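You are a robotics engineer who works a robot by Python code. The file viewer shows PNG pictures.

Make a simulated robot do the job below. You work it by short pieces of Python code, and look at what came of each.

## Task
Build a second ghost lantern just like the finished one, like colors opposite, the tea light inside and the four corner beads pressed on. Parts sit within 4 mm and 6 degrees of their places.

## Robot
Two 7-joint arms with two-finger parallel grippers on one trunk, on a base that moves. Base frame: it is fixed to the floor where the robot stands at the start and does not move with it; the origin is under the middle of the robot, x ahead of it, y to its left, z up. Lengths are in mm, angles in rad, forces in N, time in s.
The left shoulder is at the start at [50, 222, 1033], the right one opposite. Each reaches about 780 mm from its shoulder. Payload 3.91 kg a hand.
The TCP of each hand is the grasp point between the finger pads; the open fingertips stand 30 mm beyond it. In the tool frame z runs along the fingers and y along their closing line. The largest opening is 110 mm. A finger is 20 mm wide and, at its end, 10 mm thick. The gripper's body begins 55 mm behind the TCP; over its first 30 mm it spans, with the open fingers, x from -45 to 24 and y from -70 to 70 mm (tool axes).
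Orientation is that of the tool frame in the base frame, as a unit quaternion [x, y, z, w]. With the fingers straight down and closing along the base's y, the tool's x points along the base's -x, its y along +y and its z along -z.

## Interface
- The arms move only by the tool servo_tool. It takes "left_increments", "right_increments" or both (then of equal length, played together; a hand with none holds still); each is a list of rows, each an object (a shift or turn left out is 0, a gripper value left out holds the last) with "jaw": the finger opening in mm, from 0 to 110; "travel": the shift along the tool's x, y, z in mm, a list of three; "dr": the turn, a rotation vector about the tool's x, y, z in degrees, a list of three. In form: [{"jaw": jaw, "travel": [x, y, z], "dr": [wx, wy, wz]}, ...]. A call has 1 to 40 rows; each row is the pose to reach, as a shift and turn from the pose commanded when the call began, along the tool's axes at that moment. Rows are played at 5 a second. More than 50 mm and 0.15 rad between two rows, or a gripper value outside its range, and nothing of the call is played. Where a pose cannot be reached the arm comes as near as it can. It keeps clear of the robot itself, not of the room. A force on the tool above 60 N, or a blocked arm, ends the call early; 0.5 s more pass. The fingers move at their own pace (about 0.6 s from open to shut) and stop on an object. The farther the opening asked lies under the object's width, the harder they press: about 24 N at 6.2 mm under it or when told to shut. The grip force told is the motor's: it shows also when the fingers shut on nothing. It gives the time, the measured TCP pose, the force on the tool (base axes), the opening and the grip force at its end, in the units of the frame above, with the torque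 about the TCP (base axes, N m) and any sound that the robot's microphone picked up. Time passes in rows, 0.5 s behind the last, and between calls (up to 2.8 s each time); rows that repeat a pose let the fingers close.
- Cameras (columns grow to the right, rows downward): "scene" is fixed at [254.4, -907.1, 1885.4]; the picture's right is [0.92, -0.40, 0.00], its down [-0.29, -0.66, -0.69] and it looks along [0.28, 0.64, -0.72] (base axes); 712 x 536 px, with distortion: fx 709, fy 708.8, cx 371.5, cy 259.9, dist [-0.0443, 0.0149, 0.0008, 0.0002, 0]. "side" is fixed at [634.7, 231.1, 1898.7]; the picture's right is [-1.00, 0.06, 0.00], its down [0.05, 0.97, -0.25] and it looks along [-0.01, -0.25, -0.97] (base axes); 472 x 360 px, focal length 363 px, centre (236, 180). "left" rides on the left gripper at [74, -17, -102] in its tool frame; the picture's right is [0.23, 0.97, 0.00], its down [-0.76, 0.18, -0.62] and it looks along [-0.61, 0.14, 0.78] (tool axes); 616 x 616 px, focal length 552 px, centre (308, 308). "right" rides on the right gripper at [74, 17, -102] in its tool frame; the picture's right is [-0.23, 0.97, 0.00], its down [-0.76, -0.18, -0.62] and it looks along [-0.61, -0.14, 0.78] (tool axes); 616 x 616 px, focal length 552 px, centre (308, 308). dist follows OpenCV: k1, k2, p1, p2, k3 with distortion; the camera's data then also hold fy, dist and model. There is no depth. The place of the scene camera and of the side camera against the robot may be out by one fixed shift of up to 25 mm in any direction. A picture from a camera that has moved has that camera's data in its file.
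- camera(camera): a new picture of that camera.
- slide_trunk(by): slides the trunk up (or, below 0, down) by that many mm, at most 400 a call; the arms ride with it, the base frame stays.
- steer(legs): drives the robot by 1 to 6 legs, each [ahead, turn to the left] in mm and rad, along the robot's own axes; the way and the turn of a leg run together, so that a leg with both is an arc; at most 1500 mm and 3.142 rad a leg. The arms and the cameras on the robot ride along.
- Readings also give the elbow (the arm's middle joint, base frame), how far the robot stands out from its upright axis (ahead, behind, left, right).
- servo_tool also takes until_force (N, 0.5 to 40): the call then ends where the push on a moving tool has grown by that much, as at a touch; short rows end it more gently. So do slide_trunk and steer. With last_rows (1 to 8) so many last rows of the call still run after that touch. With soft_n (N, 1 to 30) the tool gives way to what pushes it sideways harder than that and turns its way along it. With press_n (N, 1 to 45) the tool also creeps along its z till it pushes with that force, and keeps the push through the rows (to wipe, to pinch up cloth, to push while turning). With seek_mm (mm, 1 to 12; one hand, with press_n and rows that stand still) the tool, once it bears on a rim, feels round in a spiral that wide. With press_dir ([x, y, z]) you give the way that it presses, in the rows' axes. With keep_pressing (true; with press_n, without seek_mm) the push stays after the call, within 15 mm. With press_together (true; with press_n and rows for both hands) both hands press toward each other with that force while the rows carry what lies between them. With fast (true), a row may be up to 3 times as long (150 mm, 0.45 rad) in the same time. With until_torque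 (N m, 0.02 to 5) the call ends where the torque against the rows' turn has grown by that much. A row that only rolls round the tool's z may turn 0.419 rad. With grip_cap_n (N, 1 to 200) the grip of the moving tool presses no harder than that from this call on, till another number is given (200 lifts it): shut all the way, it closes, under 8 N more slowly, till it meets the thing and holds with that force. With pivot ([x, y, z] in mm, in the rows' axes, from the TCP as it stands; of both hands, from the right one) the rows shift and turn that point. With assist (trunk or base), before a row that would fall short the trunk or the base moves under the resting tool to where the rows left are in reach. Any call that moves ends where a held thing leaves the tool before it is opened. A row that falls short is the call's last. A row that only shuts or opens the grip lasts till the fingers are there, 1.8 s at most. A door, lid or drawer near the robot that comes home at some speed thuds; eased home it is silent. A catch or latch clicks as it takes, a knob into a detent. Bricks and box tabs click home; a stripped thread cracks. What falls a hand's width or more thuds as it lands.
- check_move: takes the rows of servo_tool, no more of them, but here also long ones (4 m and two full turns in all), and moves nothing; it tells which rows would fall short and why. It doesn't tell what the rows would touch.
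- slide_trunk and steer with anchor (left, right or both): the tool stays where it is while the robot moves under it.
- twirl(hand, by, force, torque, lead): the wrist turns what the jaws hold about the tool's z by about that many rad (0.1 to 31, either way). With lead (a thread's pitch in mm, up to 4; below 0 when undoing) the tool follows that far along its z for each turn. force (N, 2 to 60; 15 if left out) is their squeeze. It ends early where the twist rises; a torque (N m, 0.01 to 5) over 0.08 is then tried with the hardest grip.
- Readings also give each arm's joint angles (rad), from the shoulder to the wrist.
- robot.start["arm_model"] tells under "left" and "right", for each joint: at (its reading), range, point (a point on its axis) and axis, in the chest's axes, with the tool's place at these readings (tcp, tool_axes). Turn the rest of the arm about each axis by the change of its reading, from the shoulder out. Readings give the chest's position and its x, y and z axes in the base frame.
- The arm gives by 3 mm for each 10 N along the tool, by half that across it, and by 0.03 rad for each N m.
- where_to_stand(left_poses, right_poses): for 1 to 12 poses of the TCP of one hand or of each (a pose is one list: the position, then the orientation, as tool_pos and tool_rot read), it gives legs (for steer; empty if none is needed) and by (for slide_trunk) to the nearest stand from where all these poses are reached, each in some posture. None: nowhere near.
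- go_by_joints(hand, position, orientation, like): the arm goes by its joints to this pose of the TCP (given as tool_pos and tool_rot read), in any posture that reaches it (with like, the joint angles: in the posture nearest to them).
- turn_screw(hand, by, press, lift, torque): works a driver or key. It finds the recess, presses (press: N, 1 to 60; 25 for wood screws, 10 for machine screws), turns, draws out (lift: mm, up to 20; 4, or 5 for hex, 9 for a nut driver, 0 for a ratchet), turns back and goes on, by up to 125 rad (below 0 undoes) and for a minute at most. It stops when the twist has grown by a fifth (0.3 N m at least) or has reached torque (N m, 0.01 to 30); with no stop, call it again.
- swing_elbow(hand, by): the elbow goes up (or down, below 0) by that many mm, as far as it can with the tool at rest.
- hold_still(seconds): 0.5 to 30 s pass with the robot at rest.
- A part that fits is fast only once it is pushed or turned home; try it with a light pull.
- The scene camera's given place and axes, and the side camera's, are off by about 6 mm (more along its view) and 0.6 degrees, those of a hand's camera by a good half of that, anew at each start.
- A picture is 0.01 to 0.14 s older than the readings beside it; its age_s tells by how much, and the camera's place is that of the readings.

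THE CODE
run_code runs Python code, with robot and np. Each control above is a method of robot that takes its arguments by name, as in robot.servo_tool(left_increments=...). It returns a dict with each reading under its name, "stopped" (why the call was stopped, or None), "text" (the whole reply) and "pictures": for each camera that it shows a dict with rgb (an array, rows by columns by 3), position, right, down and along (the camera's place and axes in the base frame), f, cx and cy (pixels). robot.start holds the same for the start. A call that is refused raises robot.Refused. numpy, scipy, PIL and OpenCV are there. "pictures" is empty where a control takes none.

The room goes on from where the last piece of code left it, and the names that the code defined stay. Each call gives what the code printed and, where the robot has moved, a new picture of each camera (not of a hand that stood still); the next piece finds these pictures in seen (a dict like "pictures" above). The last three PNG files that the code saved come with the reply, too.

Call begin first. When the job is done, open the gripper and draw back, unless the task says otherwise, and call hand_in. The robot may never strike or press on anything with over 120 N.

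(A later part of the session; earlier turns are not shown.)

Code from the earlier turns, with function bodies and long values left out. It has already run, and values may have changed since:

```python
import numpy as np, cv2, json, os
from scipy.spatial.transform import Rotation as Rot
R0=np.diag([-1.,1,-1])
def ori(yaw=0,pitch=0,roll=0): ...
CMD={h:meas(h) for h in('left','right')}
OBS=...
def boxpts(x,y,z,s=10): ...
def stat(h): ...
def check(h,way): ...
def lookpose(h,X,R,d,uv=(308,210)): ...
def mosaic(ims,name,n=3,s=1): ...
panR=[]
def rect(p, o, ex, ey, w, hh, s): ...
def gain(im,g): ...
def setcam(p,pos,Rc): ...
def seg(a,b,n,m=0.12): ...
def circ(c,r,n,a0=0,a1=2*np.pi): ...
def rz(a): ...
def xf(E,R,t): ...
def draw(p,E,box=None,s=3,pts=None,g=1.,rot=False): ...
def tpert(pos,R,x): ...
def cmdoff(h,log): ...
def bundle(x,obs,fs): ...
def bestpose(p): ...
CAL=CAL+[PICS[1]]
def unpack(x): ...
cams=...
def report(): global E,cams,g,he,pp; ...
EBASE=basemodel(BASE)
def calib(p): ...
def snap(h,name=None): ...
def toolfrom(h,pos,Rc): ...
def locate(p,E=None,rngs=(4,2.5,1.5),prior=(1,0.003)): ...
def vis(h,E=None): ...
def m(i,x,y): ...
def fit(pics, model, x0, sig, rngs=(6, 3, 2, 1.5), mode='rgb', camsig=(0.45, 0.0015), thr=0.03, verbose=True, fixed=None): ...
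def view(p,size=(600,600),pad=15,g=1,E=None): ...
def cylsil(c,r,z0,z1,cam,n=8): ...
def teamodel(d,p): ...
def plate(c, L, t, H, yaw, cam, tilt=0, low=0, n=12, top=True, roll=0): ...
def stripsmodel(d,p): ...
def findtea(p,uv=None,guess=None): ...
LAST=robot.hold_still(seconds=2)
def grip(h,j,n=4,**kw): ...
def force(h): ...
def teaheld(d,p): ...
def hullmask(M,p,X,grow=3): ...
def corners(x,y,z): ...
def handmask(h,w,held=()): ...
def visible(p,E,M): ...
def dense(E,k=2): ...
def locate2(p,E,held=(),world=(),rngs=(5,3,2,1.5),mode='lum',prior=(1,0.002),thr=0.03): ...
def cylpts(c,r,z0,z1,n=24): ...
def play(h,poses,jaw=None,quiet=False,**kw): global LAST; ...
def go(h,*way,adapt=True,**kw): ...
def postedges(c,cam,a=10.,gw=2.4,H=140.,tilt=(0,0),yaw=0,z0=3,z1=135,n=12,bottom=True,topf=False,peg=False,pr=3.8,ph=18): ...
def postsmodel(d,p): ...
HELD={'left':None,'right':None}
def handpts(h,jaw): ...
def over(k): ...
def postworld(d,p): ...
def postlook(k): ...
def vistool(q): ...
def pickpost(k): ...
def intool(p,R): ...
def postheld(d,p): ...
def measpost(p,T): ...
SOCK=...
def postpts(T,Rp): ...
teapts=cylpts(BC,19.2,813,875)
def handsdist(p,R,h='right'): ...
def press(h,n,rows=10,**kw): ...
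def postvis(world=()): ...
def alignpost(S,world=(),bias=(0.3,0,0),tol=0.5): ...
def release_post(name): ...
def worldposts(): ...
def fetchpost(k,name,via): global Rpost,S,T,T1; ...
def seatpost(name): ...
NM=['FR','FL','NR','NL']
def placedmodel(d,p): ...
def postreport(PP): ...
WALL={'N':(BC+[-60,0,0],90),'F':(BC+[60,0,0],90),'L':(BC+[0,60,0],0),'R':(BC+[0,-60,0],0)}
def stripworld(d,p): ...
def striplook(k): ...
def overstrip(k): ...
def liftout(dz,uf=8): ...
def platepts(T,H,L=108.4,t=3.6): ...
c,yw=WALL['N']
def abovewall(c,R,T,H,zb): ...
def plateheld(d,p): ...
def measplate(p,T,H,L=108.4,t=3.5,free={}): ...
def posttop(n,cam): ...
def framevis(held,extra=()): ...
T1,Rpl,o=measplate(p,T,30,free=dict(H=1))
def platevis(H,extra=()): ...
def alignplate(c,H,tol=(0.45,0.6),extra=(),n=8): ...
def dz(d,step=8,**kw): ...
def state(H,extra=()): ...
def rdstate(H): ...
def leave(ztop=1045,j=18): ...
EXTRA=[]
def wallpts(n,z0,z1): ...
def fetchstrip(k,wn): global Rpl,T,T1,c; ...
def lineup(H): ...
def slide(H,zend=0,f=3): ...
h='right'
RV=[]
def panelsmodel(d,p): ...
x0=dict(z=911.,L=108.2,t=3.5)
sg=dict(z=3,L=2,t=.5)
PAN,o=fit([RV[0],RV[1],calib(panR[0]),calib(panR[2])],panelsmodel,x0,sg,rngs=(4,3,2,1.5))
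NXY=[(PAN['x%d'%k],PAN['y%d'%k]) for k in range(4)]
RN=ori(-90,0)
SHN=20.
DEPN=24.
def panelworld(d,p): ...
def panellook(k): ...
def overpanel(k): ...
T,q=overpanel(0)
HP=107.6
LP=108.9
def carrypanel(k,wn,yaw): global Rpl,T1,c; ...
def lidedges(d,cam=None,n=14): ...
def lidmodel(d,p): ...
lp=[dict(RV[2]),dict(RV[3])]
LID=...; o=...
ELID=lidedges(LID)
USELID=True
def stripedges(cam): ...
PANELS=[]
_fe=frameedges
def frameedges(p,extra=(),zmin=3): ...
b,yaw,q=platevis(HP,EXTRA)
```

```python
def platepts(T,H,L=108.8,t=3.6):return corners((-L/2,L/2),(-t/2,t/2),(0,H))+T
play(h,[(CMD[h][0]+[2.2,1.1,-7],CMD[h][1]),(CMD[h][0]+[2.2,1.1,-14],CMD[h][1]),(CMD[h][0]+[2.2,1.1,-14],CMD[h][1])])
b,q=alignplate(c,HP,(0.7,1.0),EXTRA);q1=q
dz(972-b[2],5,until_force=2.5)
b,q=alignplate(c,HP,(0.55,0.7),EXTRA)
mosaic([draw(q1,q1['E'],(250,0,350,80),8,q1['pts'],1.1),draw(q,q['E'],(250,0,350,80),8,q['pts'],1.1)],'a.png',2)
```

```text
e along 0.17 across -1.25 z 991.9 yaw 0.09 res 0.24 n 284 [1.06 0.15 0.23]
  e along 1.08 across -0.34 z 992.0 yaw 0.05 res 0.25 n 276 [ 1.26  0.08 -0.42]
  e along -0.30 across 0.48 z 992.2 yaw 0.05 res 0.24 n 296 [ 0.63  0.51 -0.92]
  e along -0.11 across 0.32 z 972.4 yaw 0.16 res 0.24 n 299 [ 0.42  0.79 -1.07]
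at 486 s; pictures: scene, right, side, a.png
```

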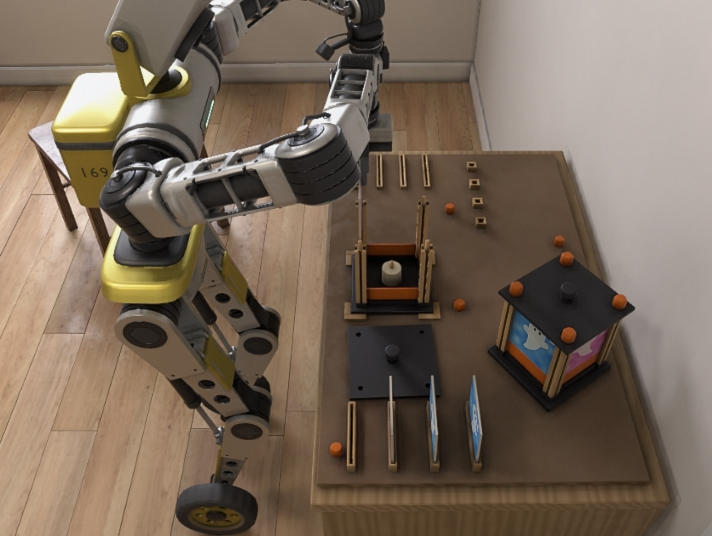

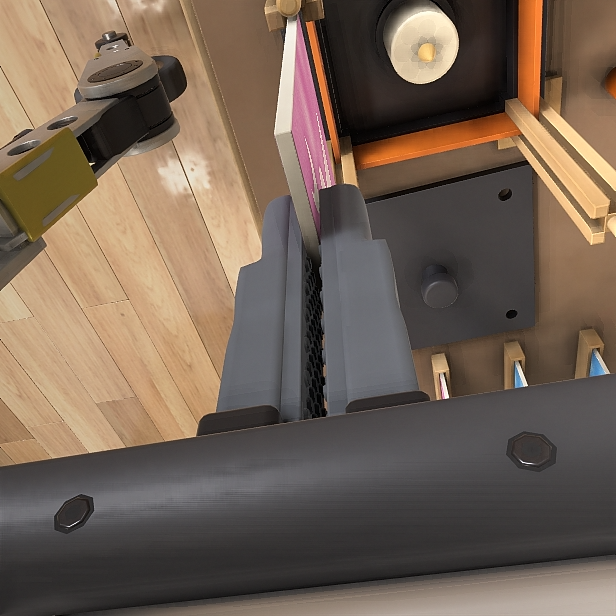

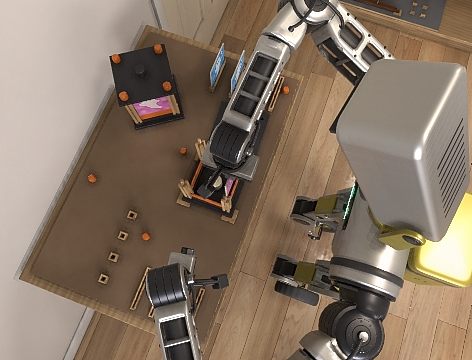

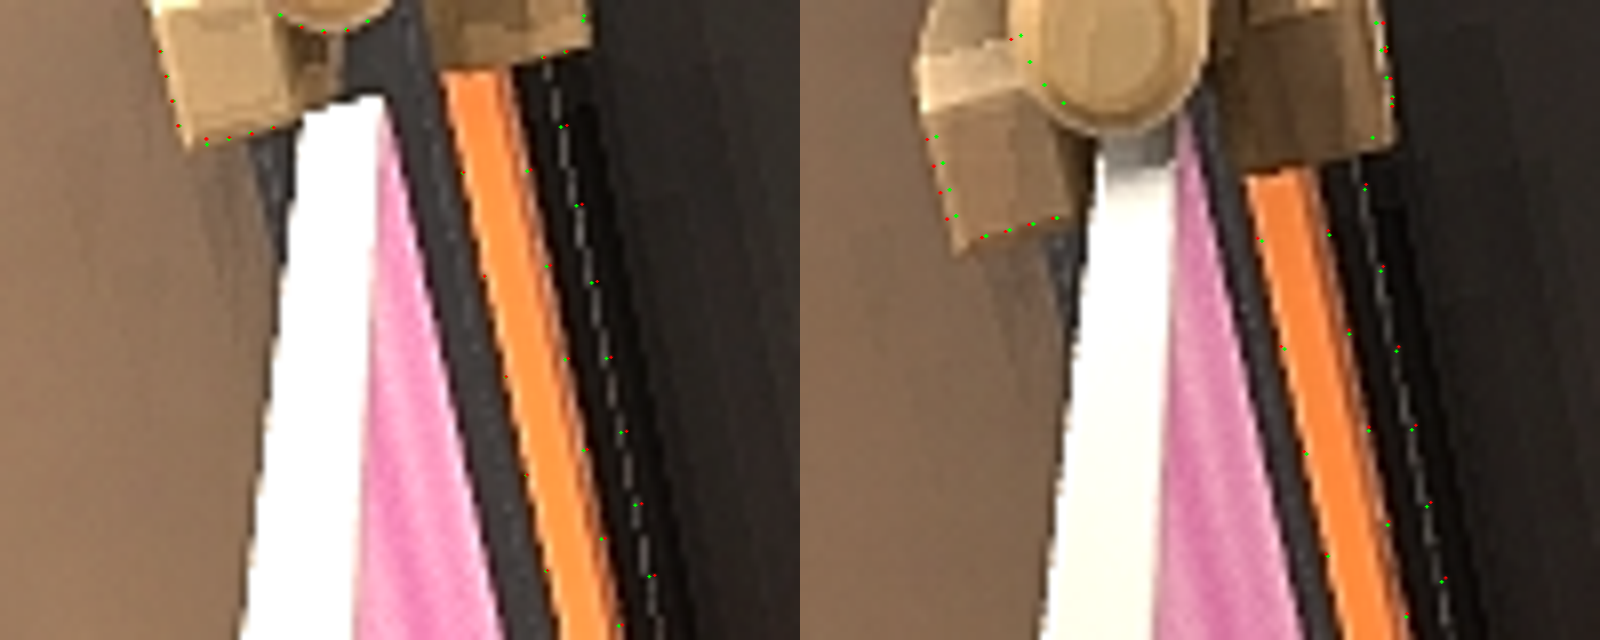

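```python
b=slide(HP,30)
```

```text
t 487.8 b-c [  0.89   0.21 132.11] F [-0.05  0.1  -0.38] now [-0.54 -0.01 -0.4 ] M [0.01 0.02 0.01]
t 496.2 b-c [-0.42  0.73 83.91] F [-0.03 -0.05 -0.29] now [ 0.17 -0.14 -1.  ] M [-0.02 -0.02 -0.01]
t 504.6 b-c [ 1.12 -0.56 39.41] F [ 0.06  0.01 -0.29] now [-0.22  0.01  0.1 ] M [0.02 0.01 0.03]
t 507.5 b-c [ 0.74 -0.05 28.95] F [0.04 0.02 1.02] now [ 0.27 -0.87  2.9 ] M [-0.07  0.03 -0.04]
at 508 s; pictures: scene, right, side
```

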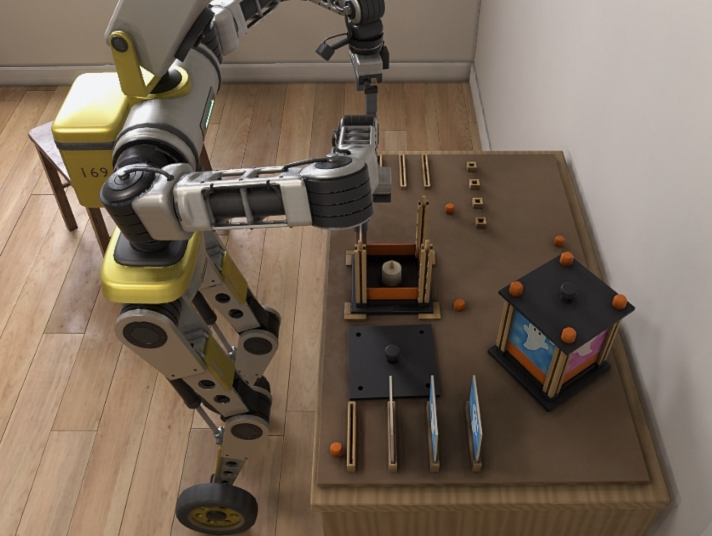

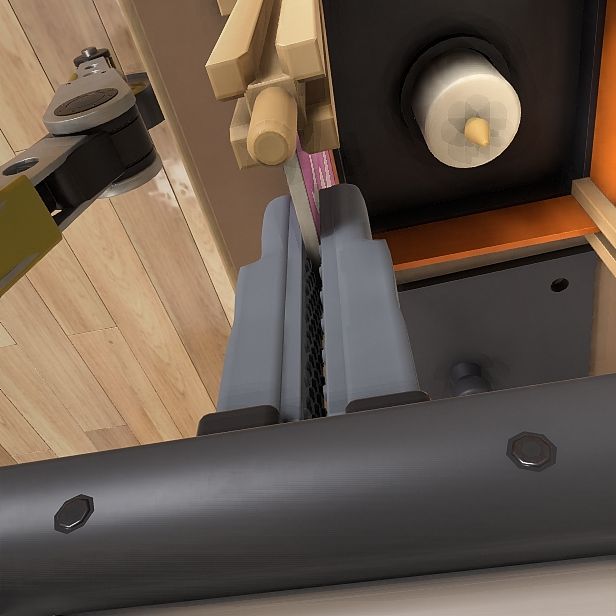

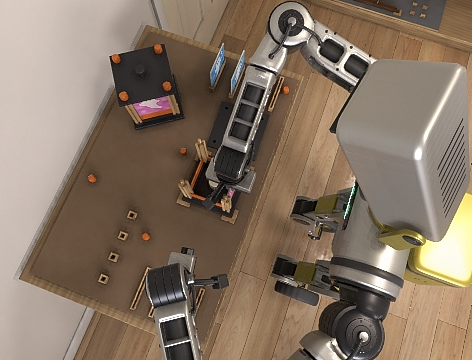

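```python
def donepanel(n):
    leave(1050);PANELS.append(n);cc,yw=WALL[n];OBS['wall'+n]=(tuple(cc[:2]),(54,2),966,yw)
donepanel('N')
go(h,((-20,-200,1060),RN))
T,q=overpanel(1);print(T)
o=carrypanel(1,'F',-90)
def lineup2(H):
    b,yaw,q=platevis(H,EXTRA);print(b-c,yaw,q['res'],len(q['E']))
    e=np.clip((c-b)[:2],-3,3)*0.8;p0,Rc=CMD[h];d=991-b[2]
    play(h,[(p0+[e[0],e[1],d/2],Rc),(p0+[e[0],e[1],d],Rc),(p0+[e[0],e[1],d],Rc)])
    b,q1=alignplate(c,H,(0.7,1.0),EXTRA);dz(972-b[2],5,until_force=2.5)
    b,q=alignplate(c,H,(0.55,0.7),EXTRA)
    mosaic([draw(q,q['E'],(0,0,616,400),1.6,q['pts'],1.2)[:,:985],cv2.resize(draw(q,q['E'],(240,0,363,80),8,q['pts'],1.1),(985,640))],'a.png',2)
    return q
q=lineup2(HP)
```

```text
grip 17.6 0.0 F [ 0.02 -0.13  0.72]
x=-10.66(0.45) y=-353.50(0.45) z=908.88(0.26) a=0.02(0.09) | 0.14/0.93
[ 0.74 -1.53]
x=-10.58(0.45) y=-353.62(0.48) z=908.91(0.29) a=0.02(0.10) | 0.28/0.88
e [-1.22  0.12 -0.25]
x=-11.01(0.45) y=-354.21(0.48) z=908.91(0.30) a=0.05(0.10) | 0.29/0.89
e [ 0.63 -0.08  0.02]
x=-10.33(0.45) y=-353.51(0.48) z=908.91(0.29) a=0.03(0.10) | 0.32/0.88
e [-0.51 -0.17 -0.05]
[-20.17  -0.47   6.2 ]
grip 2.6 23.9 F [ 1.81 -0.08  0.23]
x=-19.92(0.14) y=-0.14(0.12) z=6.18(0.39) rx=0.00(0.05) ry=0.21(0.08) rz=-0.13(0.12) t=3.54(0.06) H=107.60(0.69) | 0.15/0.98
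bottom in tool [-19.51  -0.14 113.78]
[ -2.67   0.86 176.99] 0.42230739134407713 0.259668827703801 288
  e along 0.43 across -0.25 z 988.9 yaw 0.41 res 0.28 n 294 [ 0.94 -0.32  1.69]
  e along 0.49 across -0.33 z 989.8 yaw -0.07 res 0.32 n 283 [ 0.44 -0.58  2.32]
  e along 1.05 across -1.67 z 971.7 yaw -0.01 res 0.28 n 288 [0.1  0.25 0.85]
  e along -0.93 across 0.34 z 971.7 yaw -0.09 res 0.30 n 283 [ 0.92 -0.04  1.22]
  e along -0.15 across 0.34 z 971.9 yaw -0.05 res 0.32 n 296 [ 0.72 -0.29  1.91]
at 529 s; pictures: scene, right, side, a.png
```

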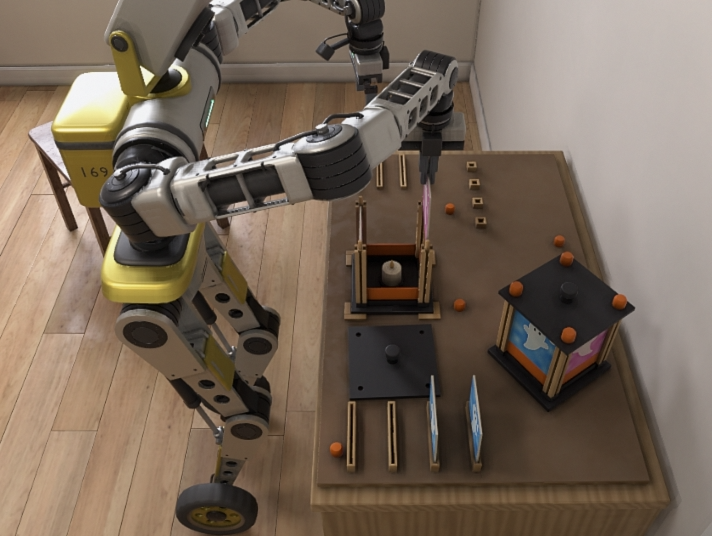

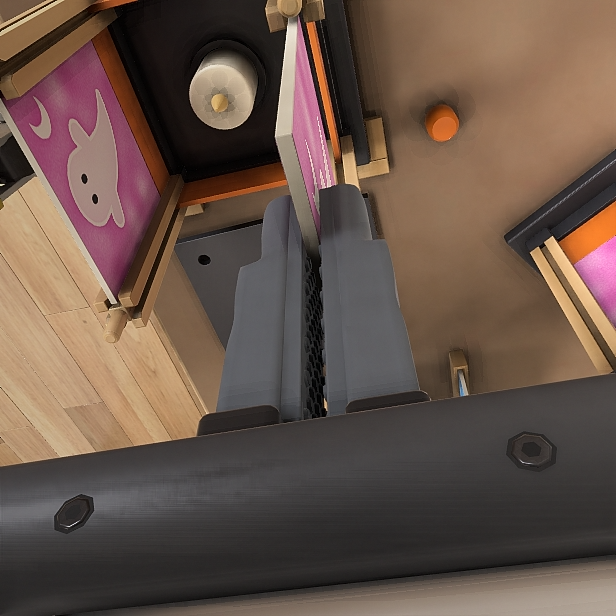

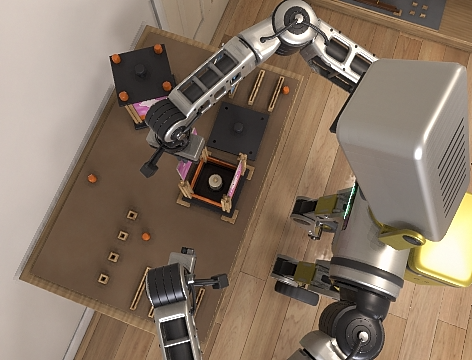

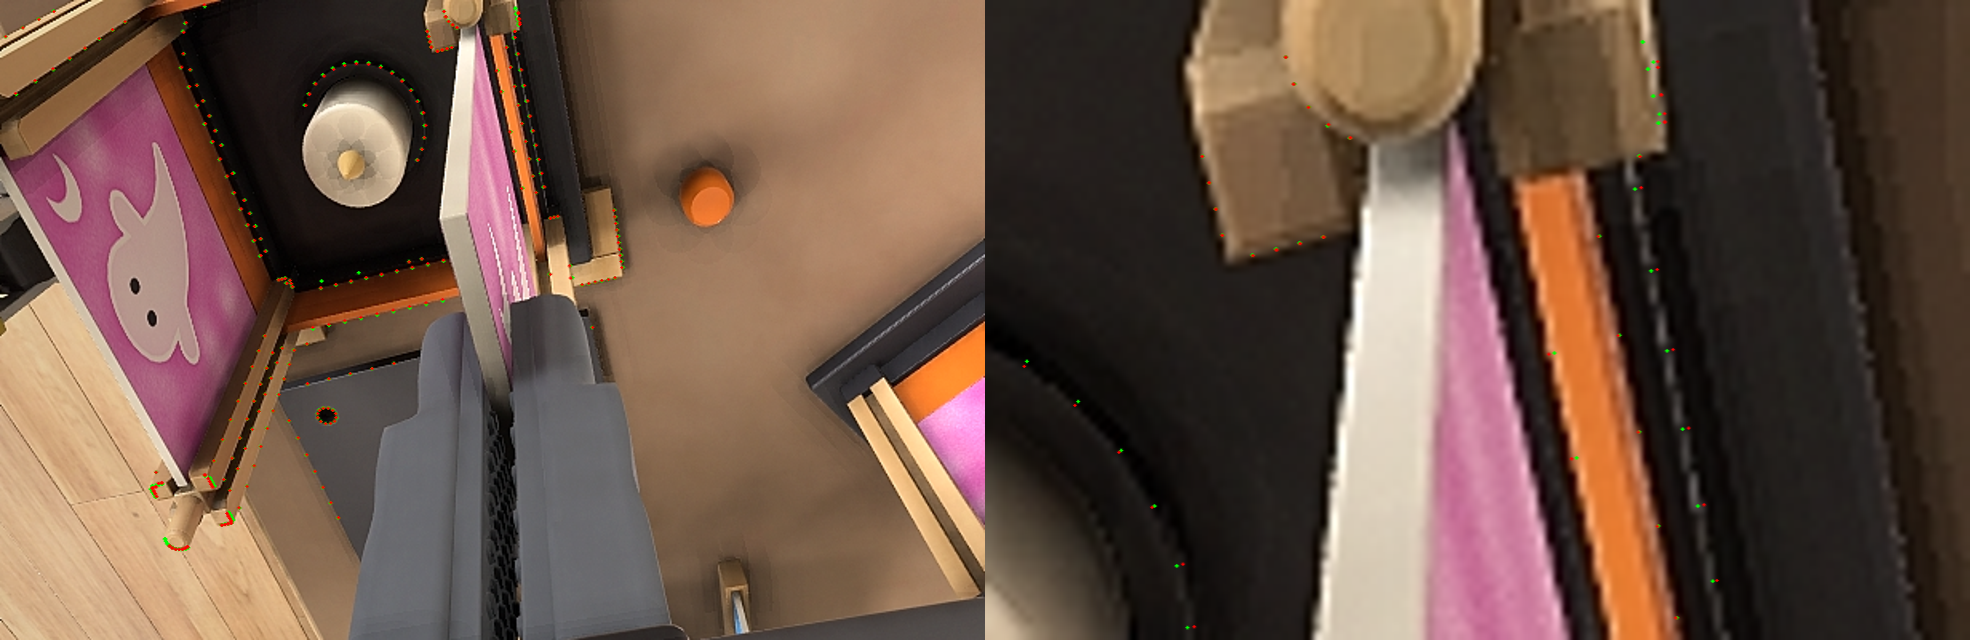

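```python
b=slide(HP,30);donepanel('F')
go(h,((40,-200,1060),RN))
T,q=overpanel(2);print(T)
o=carrypanel(2,'L',0)
q=lineup2(HP)
```

```text
t 531.4 b-c [ -0.16  -0.87 129.79] F [-0.03 -0.16 -0.19] now [-0.38  0.38 -1.1 ] M [-0.03  0.01 -0.01]
t 539.8 b-c [-0.3  -0.28 81.79] F [ 0.05  0.02 -0.26] now [-0.63 -0.82  0.2 ] M [ 0.01 -0.03  0.01]
t 548.1 b-c [-0.35 -1.17 31.39] F [-0.   -0.02 -0.2 ] now [ 0.25  0.43 -0.8 ] M [ 0.01 -0.03  0.03]
t 549.9 b-c [ 0.84  0.1  29.69] F [-0.06 -0.18  2.26] now [ 0.97 -0.99  2.8 ] M [-0.03  0.01 -0.01]
grip 17.7 0.0 F [-0.38  0.09  0.59]
x=56.14(0.45) y=-353.28(0.46) z=909.14(0.27) a=-0.03(0.09) | 0.11/0.88
[-3.21 -0.11]
x=56.86(0.45) y=-354.40(0.48) z=908.92(0.29) a=0.06(0.10) | 0.19/0.86
e [ 1.07 -0.4   0.35]
x=57.17(0.45) y=-354.66(0.48) z=908.92(0.29) a=0.08(0.10) | 0.22/0.88
e [ 0.32 -0.22 -0.41]
[-20.23   0.36   6.54]
grip 2.5 23.9 F [ 2.09 -0.03 -0.26]
x=-19.95(0.14) y=-0.29(0.13) z=6.51(0.39) rx=-0.06(0.05) ry=0.13(0.08) rz=0.00(0.12) t=3.60(0.06) H=107.61(0.69) | 0.05/0.97
bottom in tool [-19.71  -0.18 114.11]
[ -1.06   0.21 177.18] -0.023485678872617655 0.24952348880886255 320
  e along 0.08 across 0.84 z 990.0 yaw -0.07 res 0.25 n 305 [ 0.13 -0.01  0.26]
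  e along -1.07 across 1.00 z 973.9 yaw -0.11 res 0.25 n 301 [ 0.52 -0.39  0.22]
  e along 0.61 across 0.16 z 973.5 yaw -0.15 res 0.25 n 285 [0.37 0.38 0.6 ]
  e along 0.71 across -0.03 z 973.7 yaw -0.10 res 0.29 n 294 [0.59 0.26 0.49]
  e along -0.36 across -0.09 z 973.9 yaw -0.13 res 0.26 n 296 [ 0.48 -0.13  0.79]
at 572 s; pictures: scene, right, side, a.png
```

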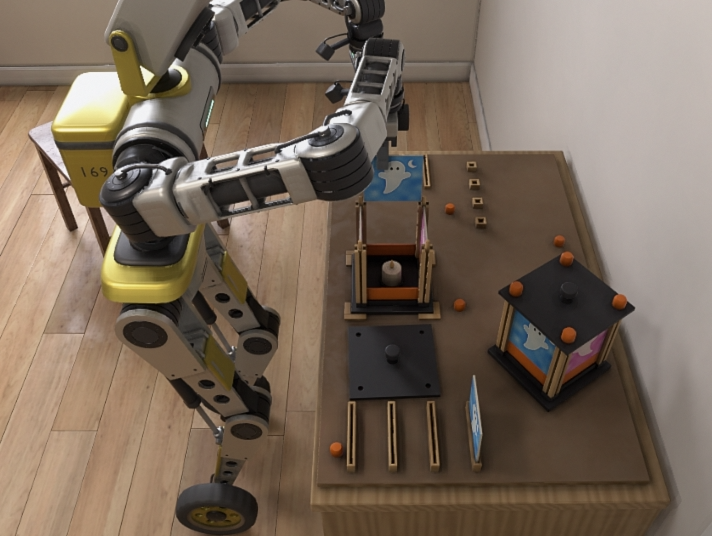

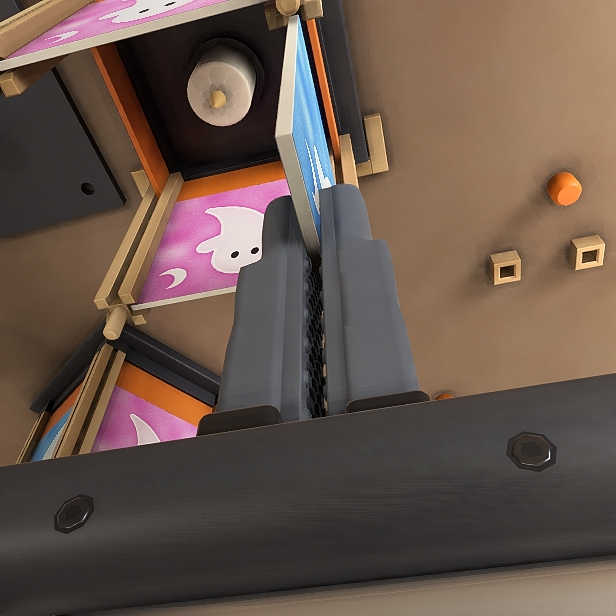

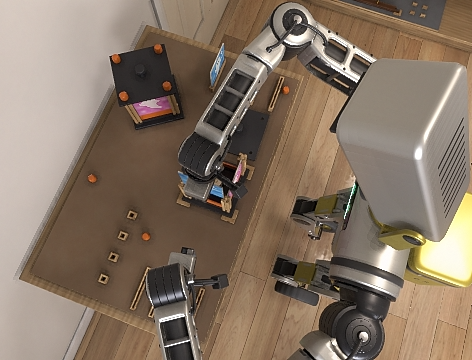

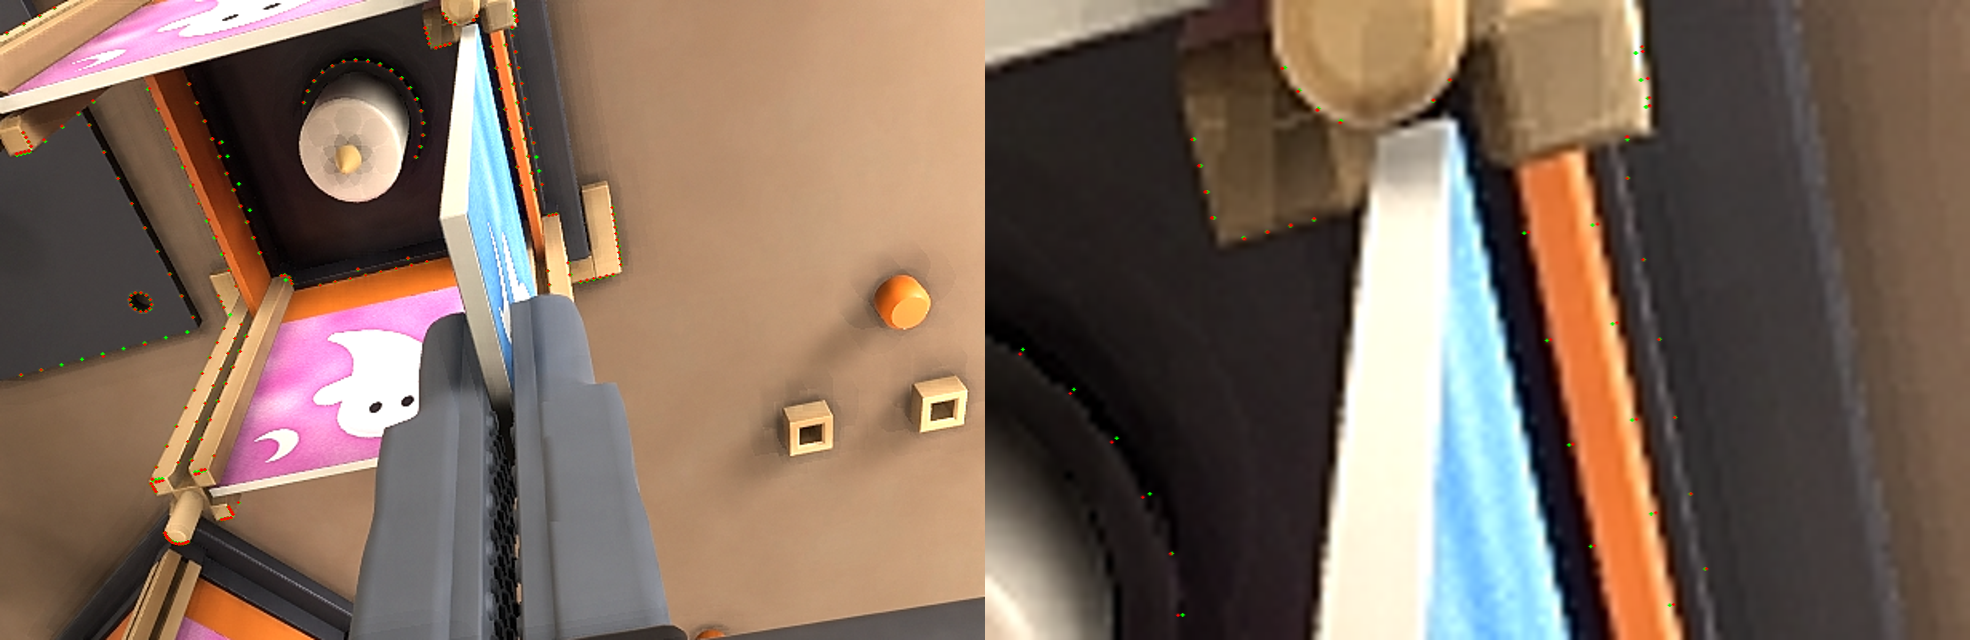

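```python
b=slide(HP,30);donepanel('L')
go(h,((40,-200,1075),RN))
T,q=overpanel(3);print(T)
o=carrypanel(3,'R',0)
q=lineup2(HP)
```

```text
t 574.0 b-c [  0.81   0.61 134.1 ] F [ 0.01 -0.02 -0.24] now [-0.26  0.1  -1.3 ] M [ 0.03 -0.01  0.  ]
t 582.4 b-c [ 0.27 -0.17 85.1 ] F [ 0.15 -0.01 -0.31] now [-0.34 -0.47  0.7 ] M [-0.01  0.03 -0.02]
t 590.7 b-c [ 0.26 -0.45 35.06] F [-0.01  0.03 -0.29] now [ 0.21 -0.24  0.1 ] M [0.01 0.05 0.01]
t 592.9 b-c [ 0.89  0.36 30.26] F [ 0.15 -0.03  1.24] now [ 0.75 -0.22  3.1 ] M [-0.05  0.07  0.02]
grip 17.7 0.0 F [-0.03  0.05  0.32]
x=125.44(0.45) y=-353.69(0.45) z=909.10(0.26) a=-0.04(0.09) | 0.15/0.89
[-1.92 -1.33]
x=124.93(0.45) y=-353.50(0.48) z=908.93(0.29) a=-0.03(0.10) | 0.15/0.86
e [-0.85  0.13  0.63]
x=124.88(0.45) y=-353.74(0.48) z=908.92(0.29) a=-0.04(0.10) | 0.19/0.89
e [ 0.28  0.18 -0.42]
[-19.82   0.21   6.56]
grip 2.6 24.4 F [ 2.14 -0.31  0.23]
x=-19.92(0.14) y=-0.46(0.13) z=6.50(0.39) rx=-0.46(0.05) ry=0.23(0.08) rz=-0.06(0.11) t=3.49(0.06) H=107.61(0.69) | 0.08/0.98
bottom in tool [-19.49   0.4  114.09]
[ -2.32  -0.11 177.23] -0.00023051190311207392 0.23339888415779214 229
  e along 0.67 across 0.43 z 991.1 yaw -0.07 res 0.22 n 189 [0.88 0.07 0.54]
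  e along -1.38 across -0.24 z 971.5 yaw -0.07 res 0.26 n 209 [ 0.11 -0.44  0.72]
  e along -0.26 across -0.15 z 971.5 yaw -0.08 res 0.33 n 199 [0.14 0.6  0.41]
at 616 s; pictures: scene, right, side, a.png
```

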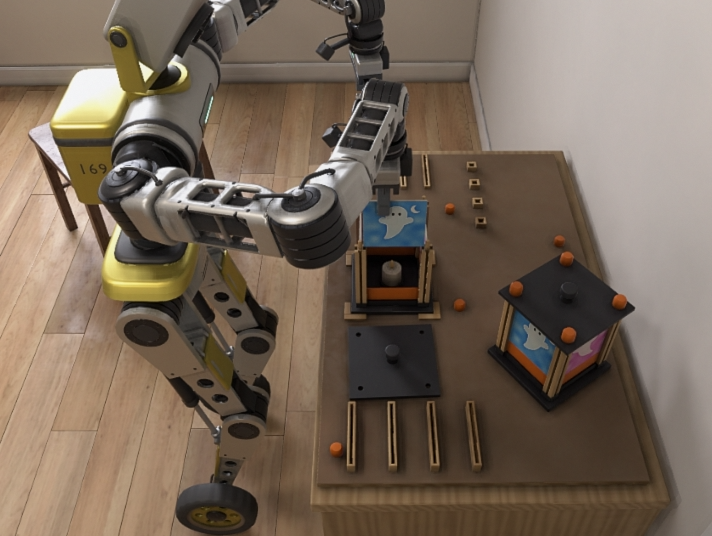

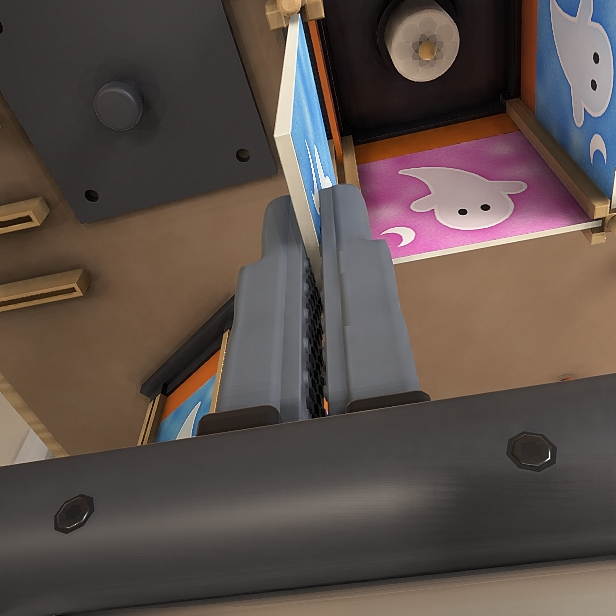

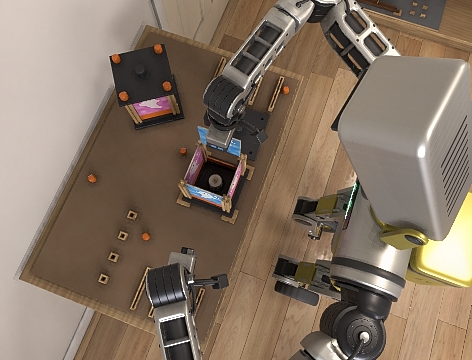

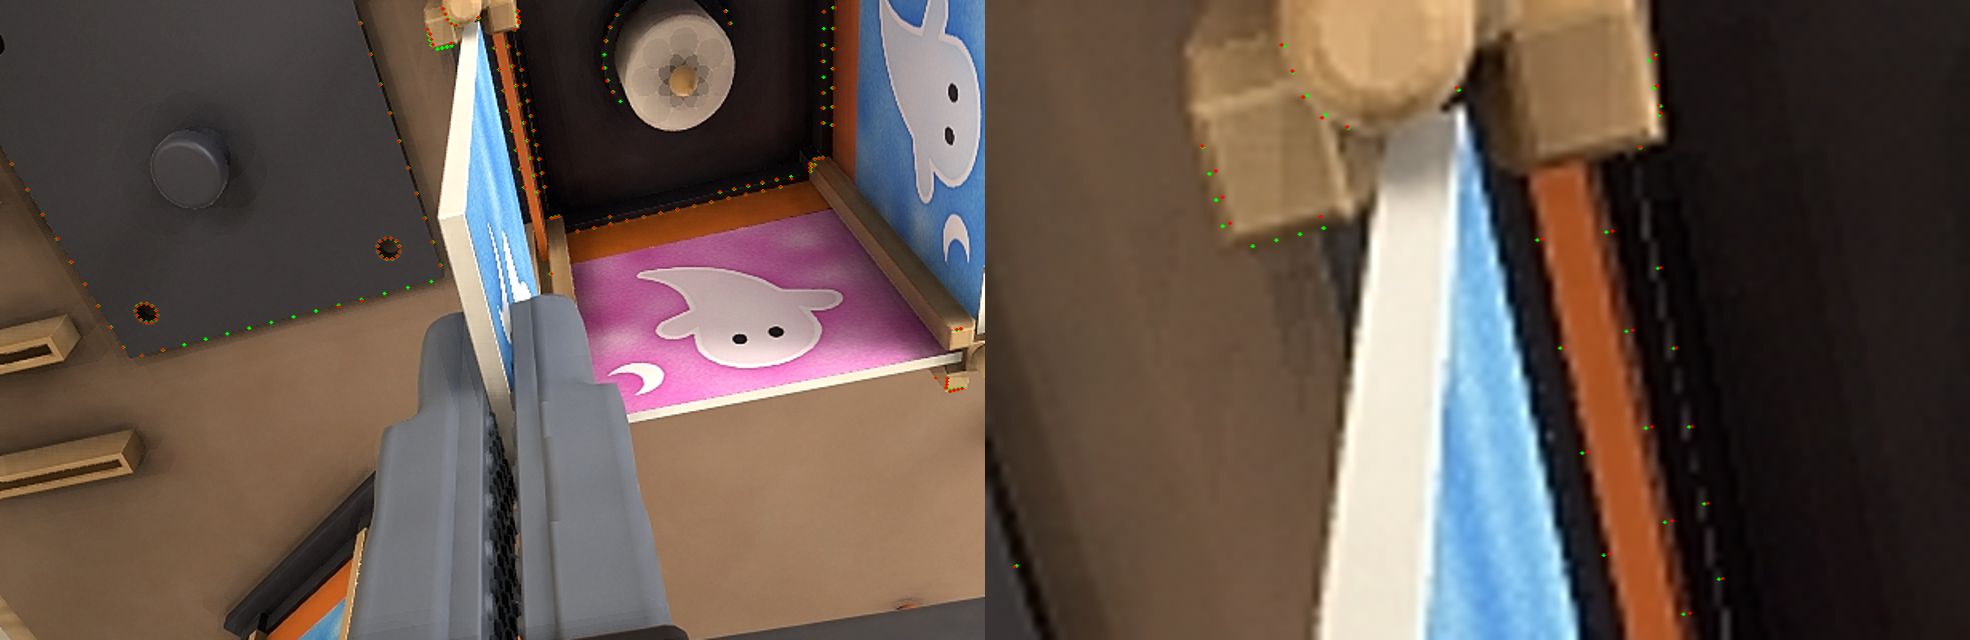

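```python
b=slide(HP,30);donepanel('R')
FV=[]
for X,yaw,pit,d in [((0,-3,950),-10,-12,340),((0,-3,930),25,12,390),((0,-3,950),-90,-10,340)]:
    w=lookpose(h,X,ori(yaw,pit),d,(320,195))
    try:
        go(h,w,hold=1,margin=15,jaw=110);stat(h);FV.append(snap(h))
    except RuntimeError as e:print(yaw,pit,w[0],e)
mosaic([q['rgb'][:420][::-1,::-1] for q in FV],'a.png',2,1.3)
```

```text
t 618.0 b-c [  1.87  -1.11 132.39] F [ 0.06  0.14 -0.32] now [ 0.01  0.98 -1.1 ] M [0.01 0.   0.  ]
t 626.4 b-c [ 0.86 -1.55 84.19] F [ 0.07  0.07 -0.22] now [0.54 0.01 0.2 ] M [0.   0.02 0.03]
t 634.8 b-c [ 1.22 -0.85 34.29] F [ 0.06  0.01 -0.3 ] now [ 0.34 -0.29 -1.  ] M [ 0.03 -0.03 -0.02]
t 636.8 b-c [ 0.31 -2.14 28.7 ] F [-0.05  0.02  1.24] now [-0.26 -0.66  3.3 ] M [-0.04  0.07 -0.02]
grip 17.6 0.1 F [-0.32 -0.22  2.53]
right t 642.0 pos [ -29.57   12.71 1163.7 ] err [ 1.47 -0.53  0.62] rerr deg [ 0.09 -0.   -0.04] F [-0.12  0.28 -0.2 ] w 110.0 g 0.2 q [ 1.91  0.27 -1.54  1.5  -1.04  1.73 -1.68] elb [ -98. -263. 1303.]
right t 643.9 pos [-142.03  -53.   1149.6 ] err [-0.69 -0.39  0.04] rerr deg [-0.11 -0.3  -0.03] F [ 0.49 -0.12  0.3 ] w 110.0 g 0.1 q [ 1.98  0.61 -1.4   2.34 -1.26  1.57 -1.8 ] elb [-135. -354. 1311.]
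right t 648.0 pos [  10.66   39.36 1159.2 ] err [-0.04  0.64 -1.61] rerr deg [0.22 0.31 0.04] F [ 0.24 -0.55  0.1 ] w 110.0 g 0.1 q [ 2.    0.26 -1.67  1.5  -1.1   1.45 -0.35] elb [-102. -259. 1322.]
at 648 s; pictures: scene, right, side, a.png
```

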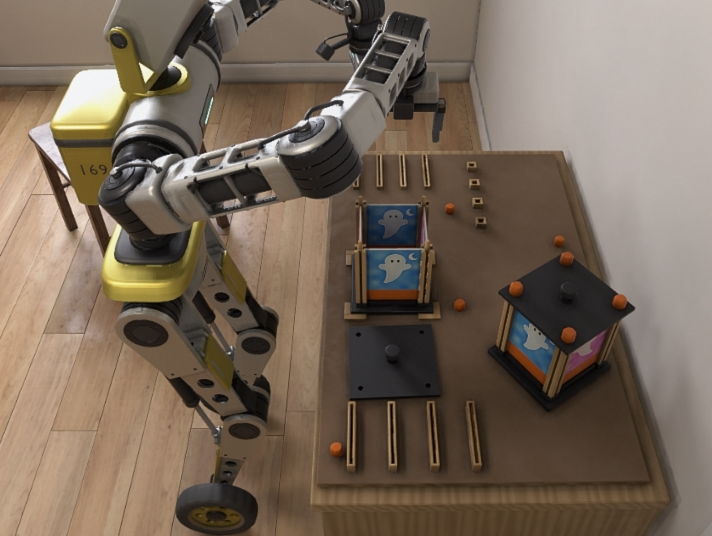

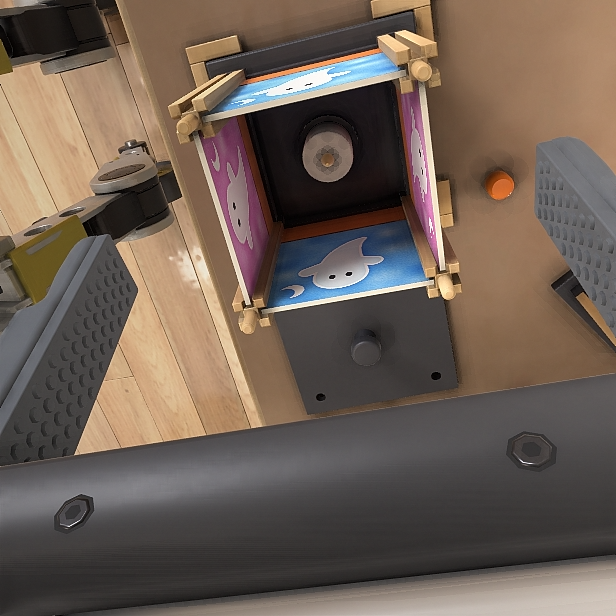

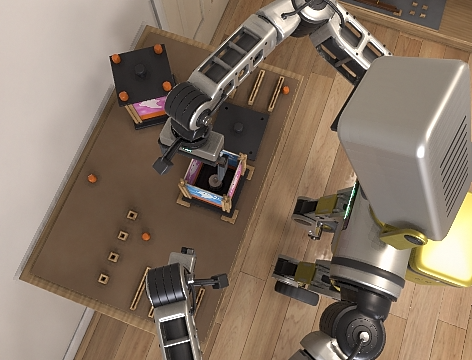

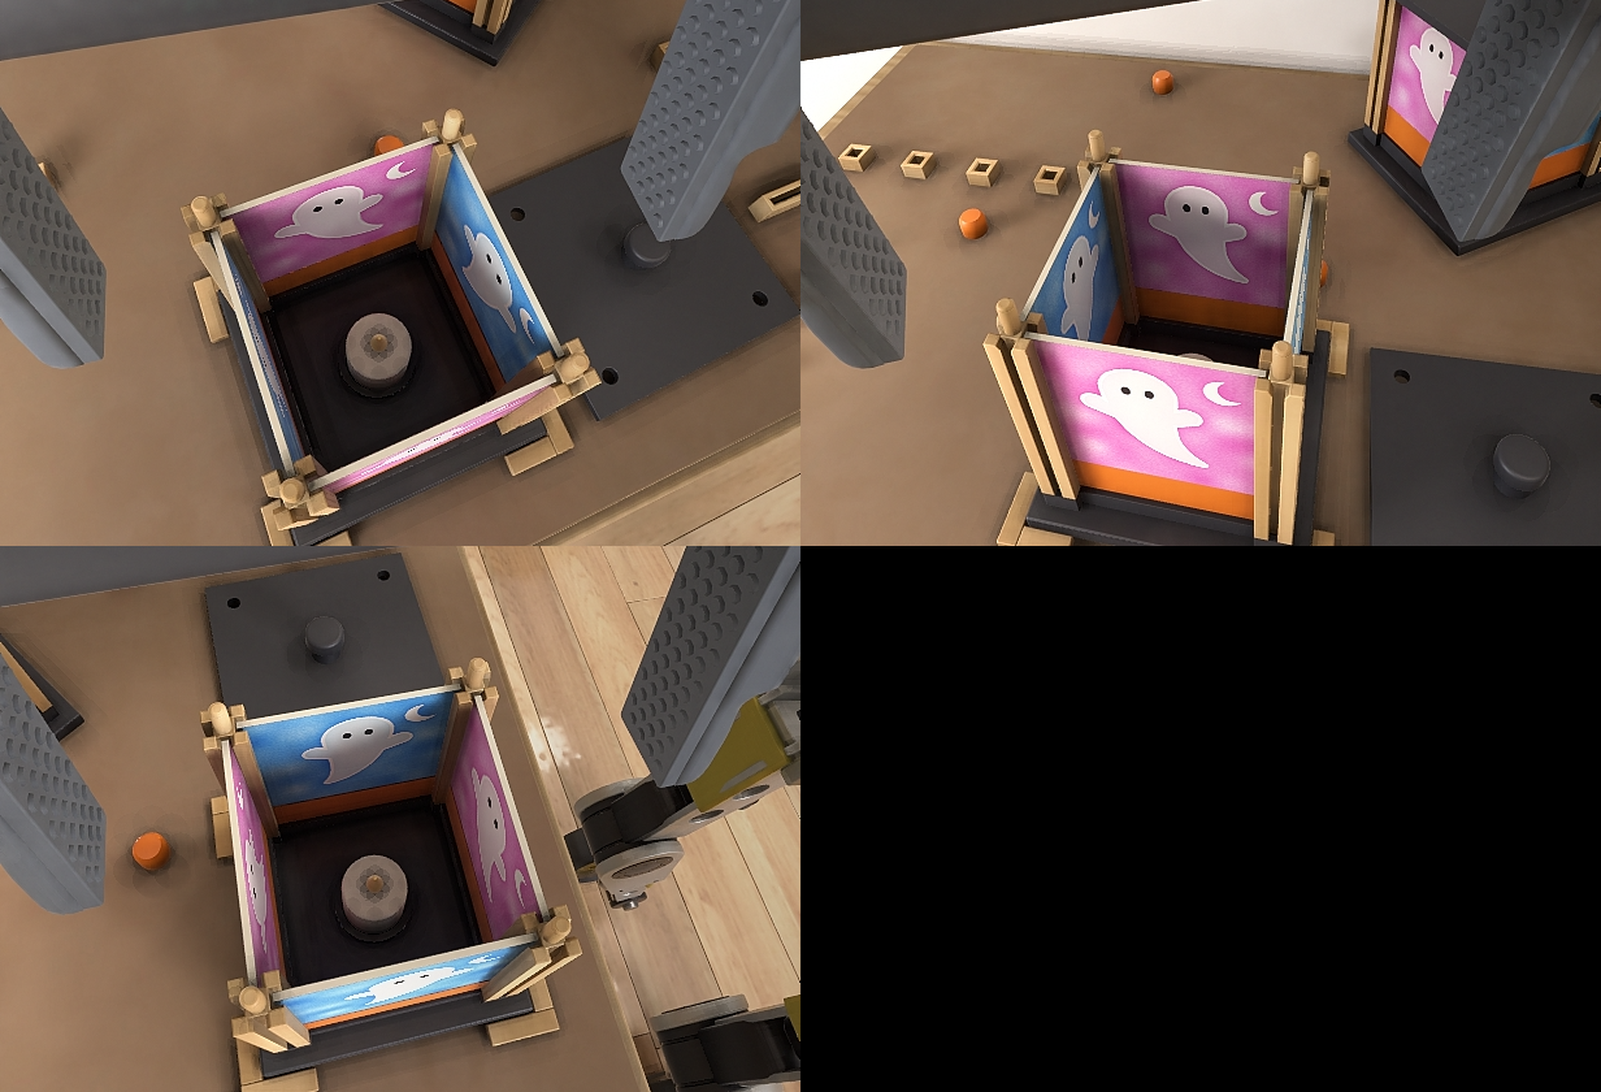

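```python
def topsmodel(d,p):
    if 'Et' not in p:
        p['Et']={};M=handmask(p['h'],p['w'])
        for n in NM:
            E=posttop(n,p['position']);ok=visible(p,E,M);Mp=np.zeros_like(M);hullmask(Mp,p,cylpts(SOCK[n],3.9,967,985),2);ok[:32]&=visible(p,E[:32],Mp)
            Es,_=cylsil(SOCK[n],3.9,971,983,p['position'],4);p['Et'][n]=np.vstack([E[ok],Es[visible(p,Es,M)]])
        E=frameedges(p,EXTRA);p['Eo']=E[E[:,2]<880]
    return np.vstack([xf(p['Et'][n],np.eye(3),np.array([d['x'+n],d['y'+n],d['z'+n]])) for n in NM]+[p['Eo']])
TOPS,o=fit(FV,topsmodel,{k+n:0 for n in NM for k in 'xyz'},{k+n:1. for n in NM for k in 'xyz'},rngs=(3,2,1.5))
LC=np.array([LID['x'],LID['y'],LID['z']]);RL=ori(LID['a'],0)
go(h,((0,-195,1080),RL),jaw=48)
go(h,(LC+[-25,0,105],RL),hold=1);k1=snap(h)
go(h,(LC+[0,0,68],RL),hold=1,margin=1);k2=snap(h);stat(h)
d,o=fit([k1,k2],lidmodel,LID,dict(x=2,y=2,a=1),rngs=(6,3,2))
ims=[]
for q in(k1,k2,FV[1]):
    v=q['position']-LC;v[2]=0;v/=np.linalg.norm(v)
    ims.append(gain(rect(q,LC+[0,0,15],np.cross([0,0,1],v),(0,0,1),25,40,8),1.8))
mosaic(ims,'a.png',3)
```

```text
xFR=-0.16(0.14) yFR=-0.21(0.11) zFR=0.46(0.21) xFL=0.22(0.13) yFL=-0.10(0.09) zFL=0.50(0.20) xNR=-0.31(0.10) yNR=-0.21(0.12) zNR=0.52(0.22) xNL=0.07(0.10) yNL=0.12(0.09) zNL=0.38(0.22) | 0.15/0.95 0.22/0.99 0.20/0.97
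right t 654.0 pos [  -2.98 -194.23  879.  ] err [ 0.34 -0.22  1.06] rerr deg [-0.22  0.14 -0.14] F [ 0.29 -0.42 -0.6 ] w 47.9 g 0.1 q [ 1.47  0.85 -1.89  1.82 -1.74  1.22 -2.17] elb [-162. -413. 1173.]
x=-3.40(0.34) y=-194.56(0.34) a=2.31(0.09) | 0.17/0.97 0.09/1.00
at 654 s; pictures: scene, right, side, a.png
```

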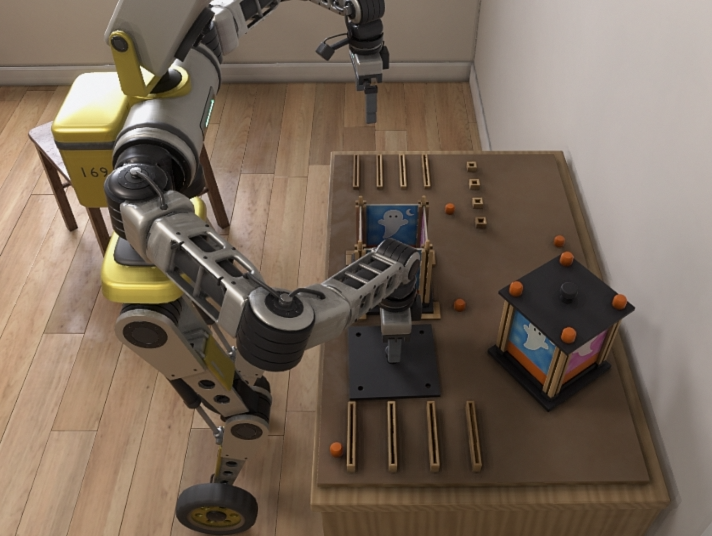

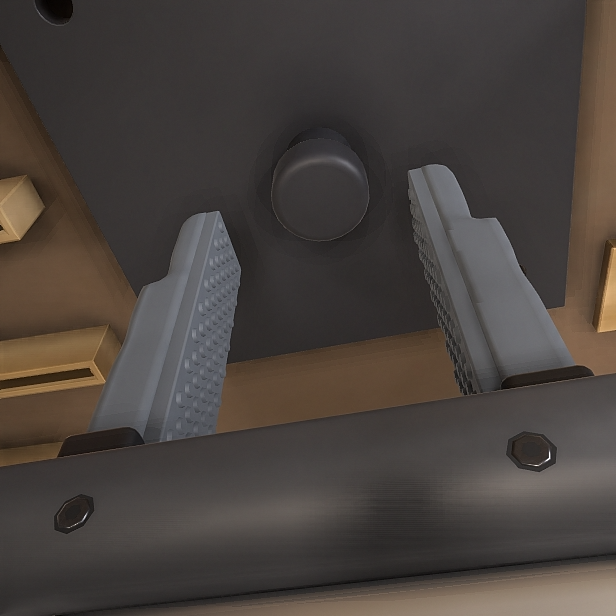

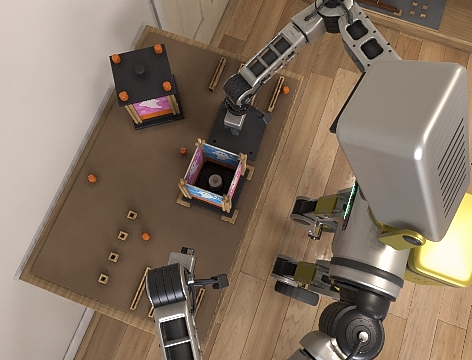

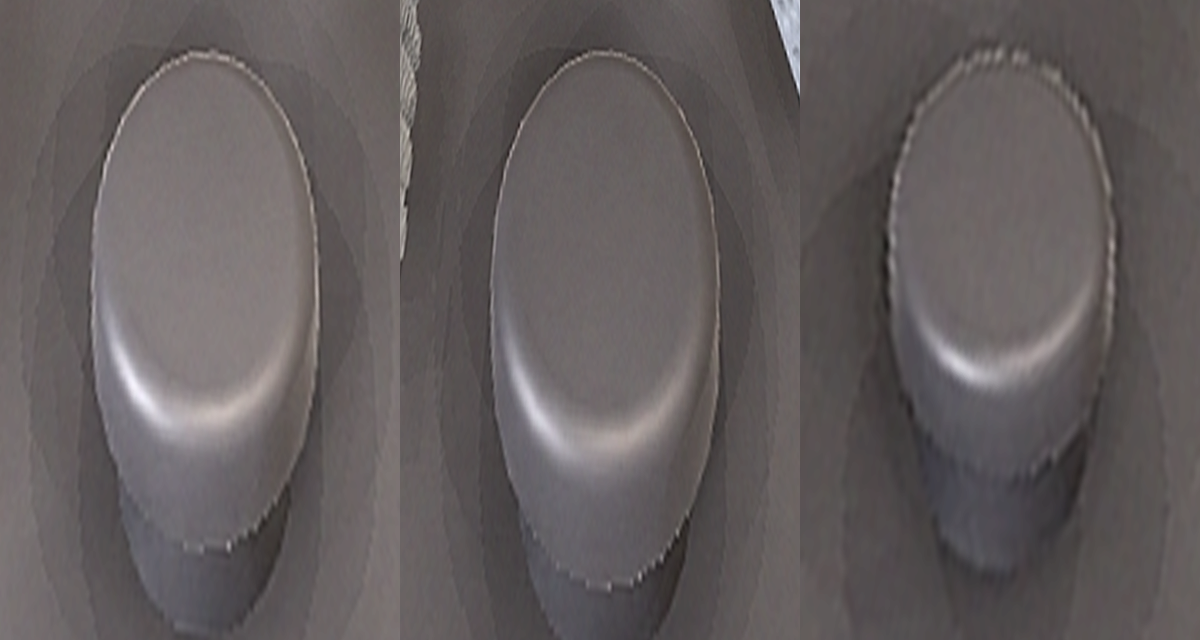

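```python
def lidlook():
    p=snap(h);d,o=fit([p],lidmodel,LID,dict(x=2,y=2,a=1),rngs=(7,4,2,1.5));return d,o[0]
go(h,(LC+[0,-.3,36],RL),hold=1,margin=1,step=10,skip=('lid',),adapt=False)
for it in range(6):
    d,q=lidlook();tp,tR=vistool(q);e=np.array([d['x'],d['y'],LC[2]+36])-tp;print('e',e)
    if np.abs(e[:2]).max()<0.6:break
    play(h,[(CMD[h][0]+0.8*e*[1,1,0],CMD[h][1])]*2)
TL=(np.array([d['x'],d['y'],LID['z']])-tp)@tR;print(TL)
grip(h,0)
OBS.pop('lid');OBS.pop('lidp');USELID=False
liftout(25,10);stat(h)
LAST=robot.hold_still(seconds=1);print(force(h),LAST[h+'_ft_torque'])
def lidheld(d,p):
    E=lidedges(d,n=40)
    if 'vm' not in p:p['vm']=visible(p,E,handmask(p['h'],p['w'],[cylpts((0,0),14,36,5)]))
    return E[p['vm']]
def measlid(p):
    c0=R0@TL
    d,o=fit([intool(p,R0)],lidheld,dict(LID,x=c0[0],y=c0[1],z=c0[2],a=0,tx=0,ty=0),dict(x=1,y=.5,z=.4,a=1,tx=.4,ty=1),camsig=(0.01,1e-5),rngs=(6,3,2,1.5));return d,o[0]
p=snap(h);LH,o=measlid(p)
mosaic([draw(o,o['E'],(0,0,616,440),2,o['pts'],1.3)],'a.png',1)
```

```text
x=-3.10(0.46) y=-194.63(0.46) a=2.17(0.12) | 0.13/1.00
e [ 0.4   0.14 -0.09]
[-0.35  0.07 36.09]
grip 26.9 24.5 F [-0.04  0.1  -0.13]
right t 658.5 pos [  -2.35 -195.69  870.3 ] err [ 1.12 -1.49 -0.18] rerr deg [ 0.14 -0.09  0.16] F [ 1.35 -0.61 -0.9 ] w 26.9 g 23.9 q [ 1.45  0.85 -1.89  1.81 -1.76  1.2  -2.17] elb [-164. -411. 1167.]
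[ 0.02  0.06 -1.53] [0.03, 0.0, 0.01]
x=0.38(0.11) y=0.01(0.13) z=-35.96(0.12) a=-0.32(0.08) tx=-0.27(0.10) ty=0.27(0.14) | 0.15/1.00
at 659 s; pictures: scene, right, side, a.png
```

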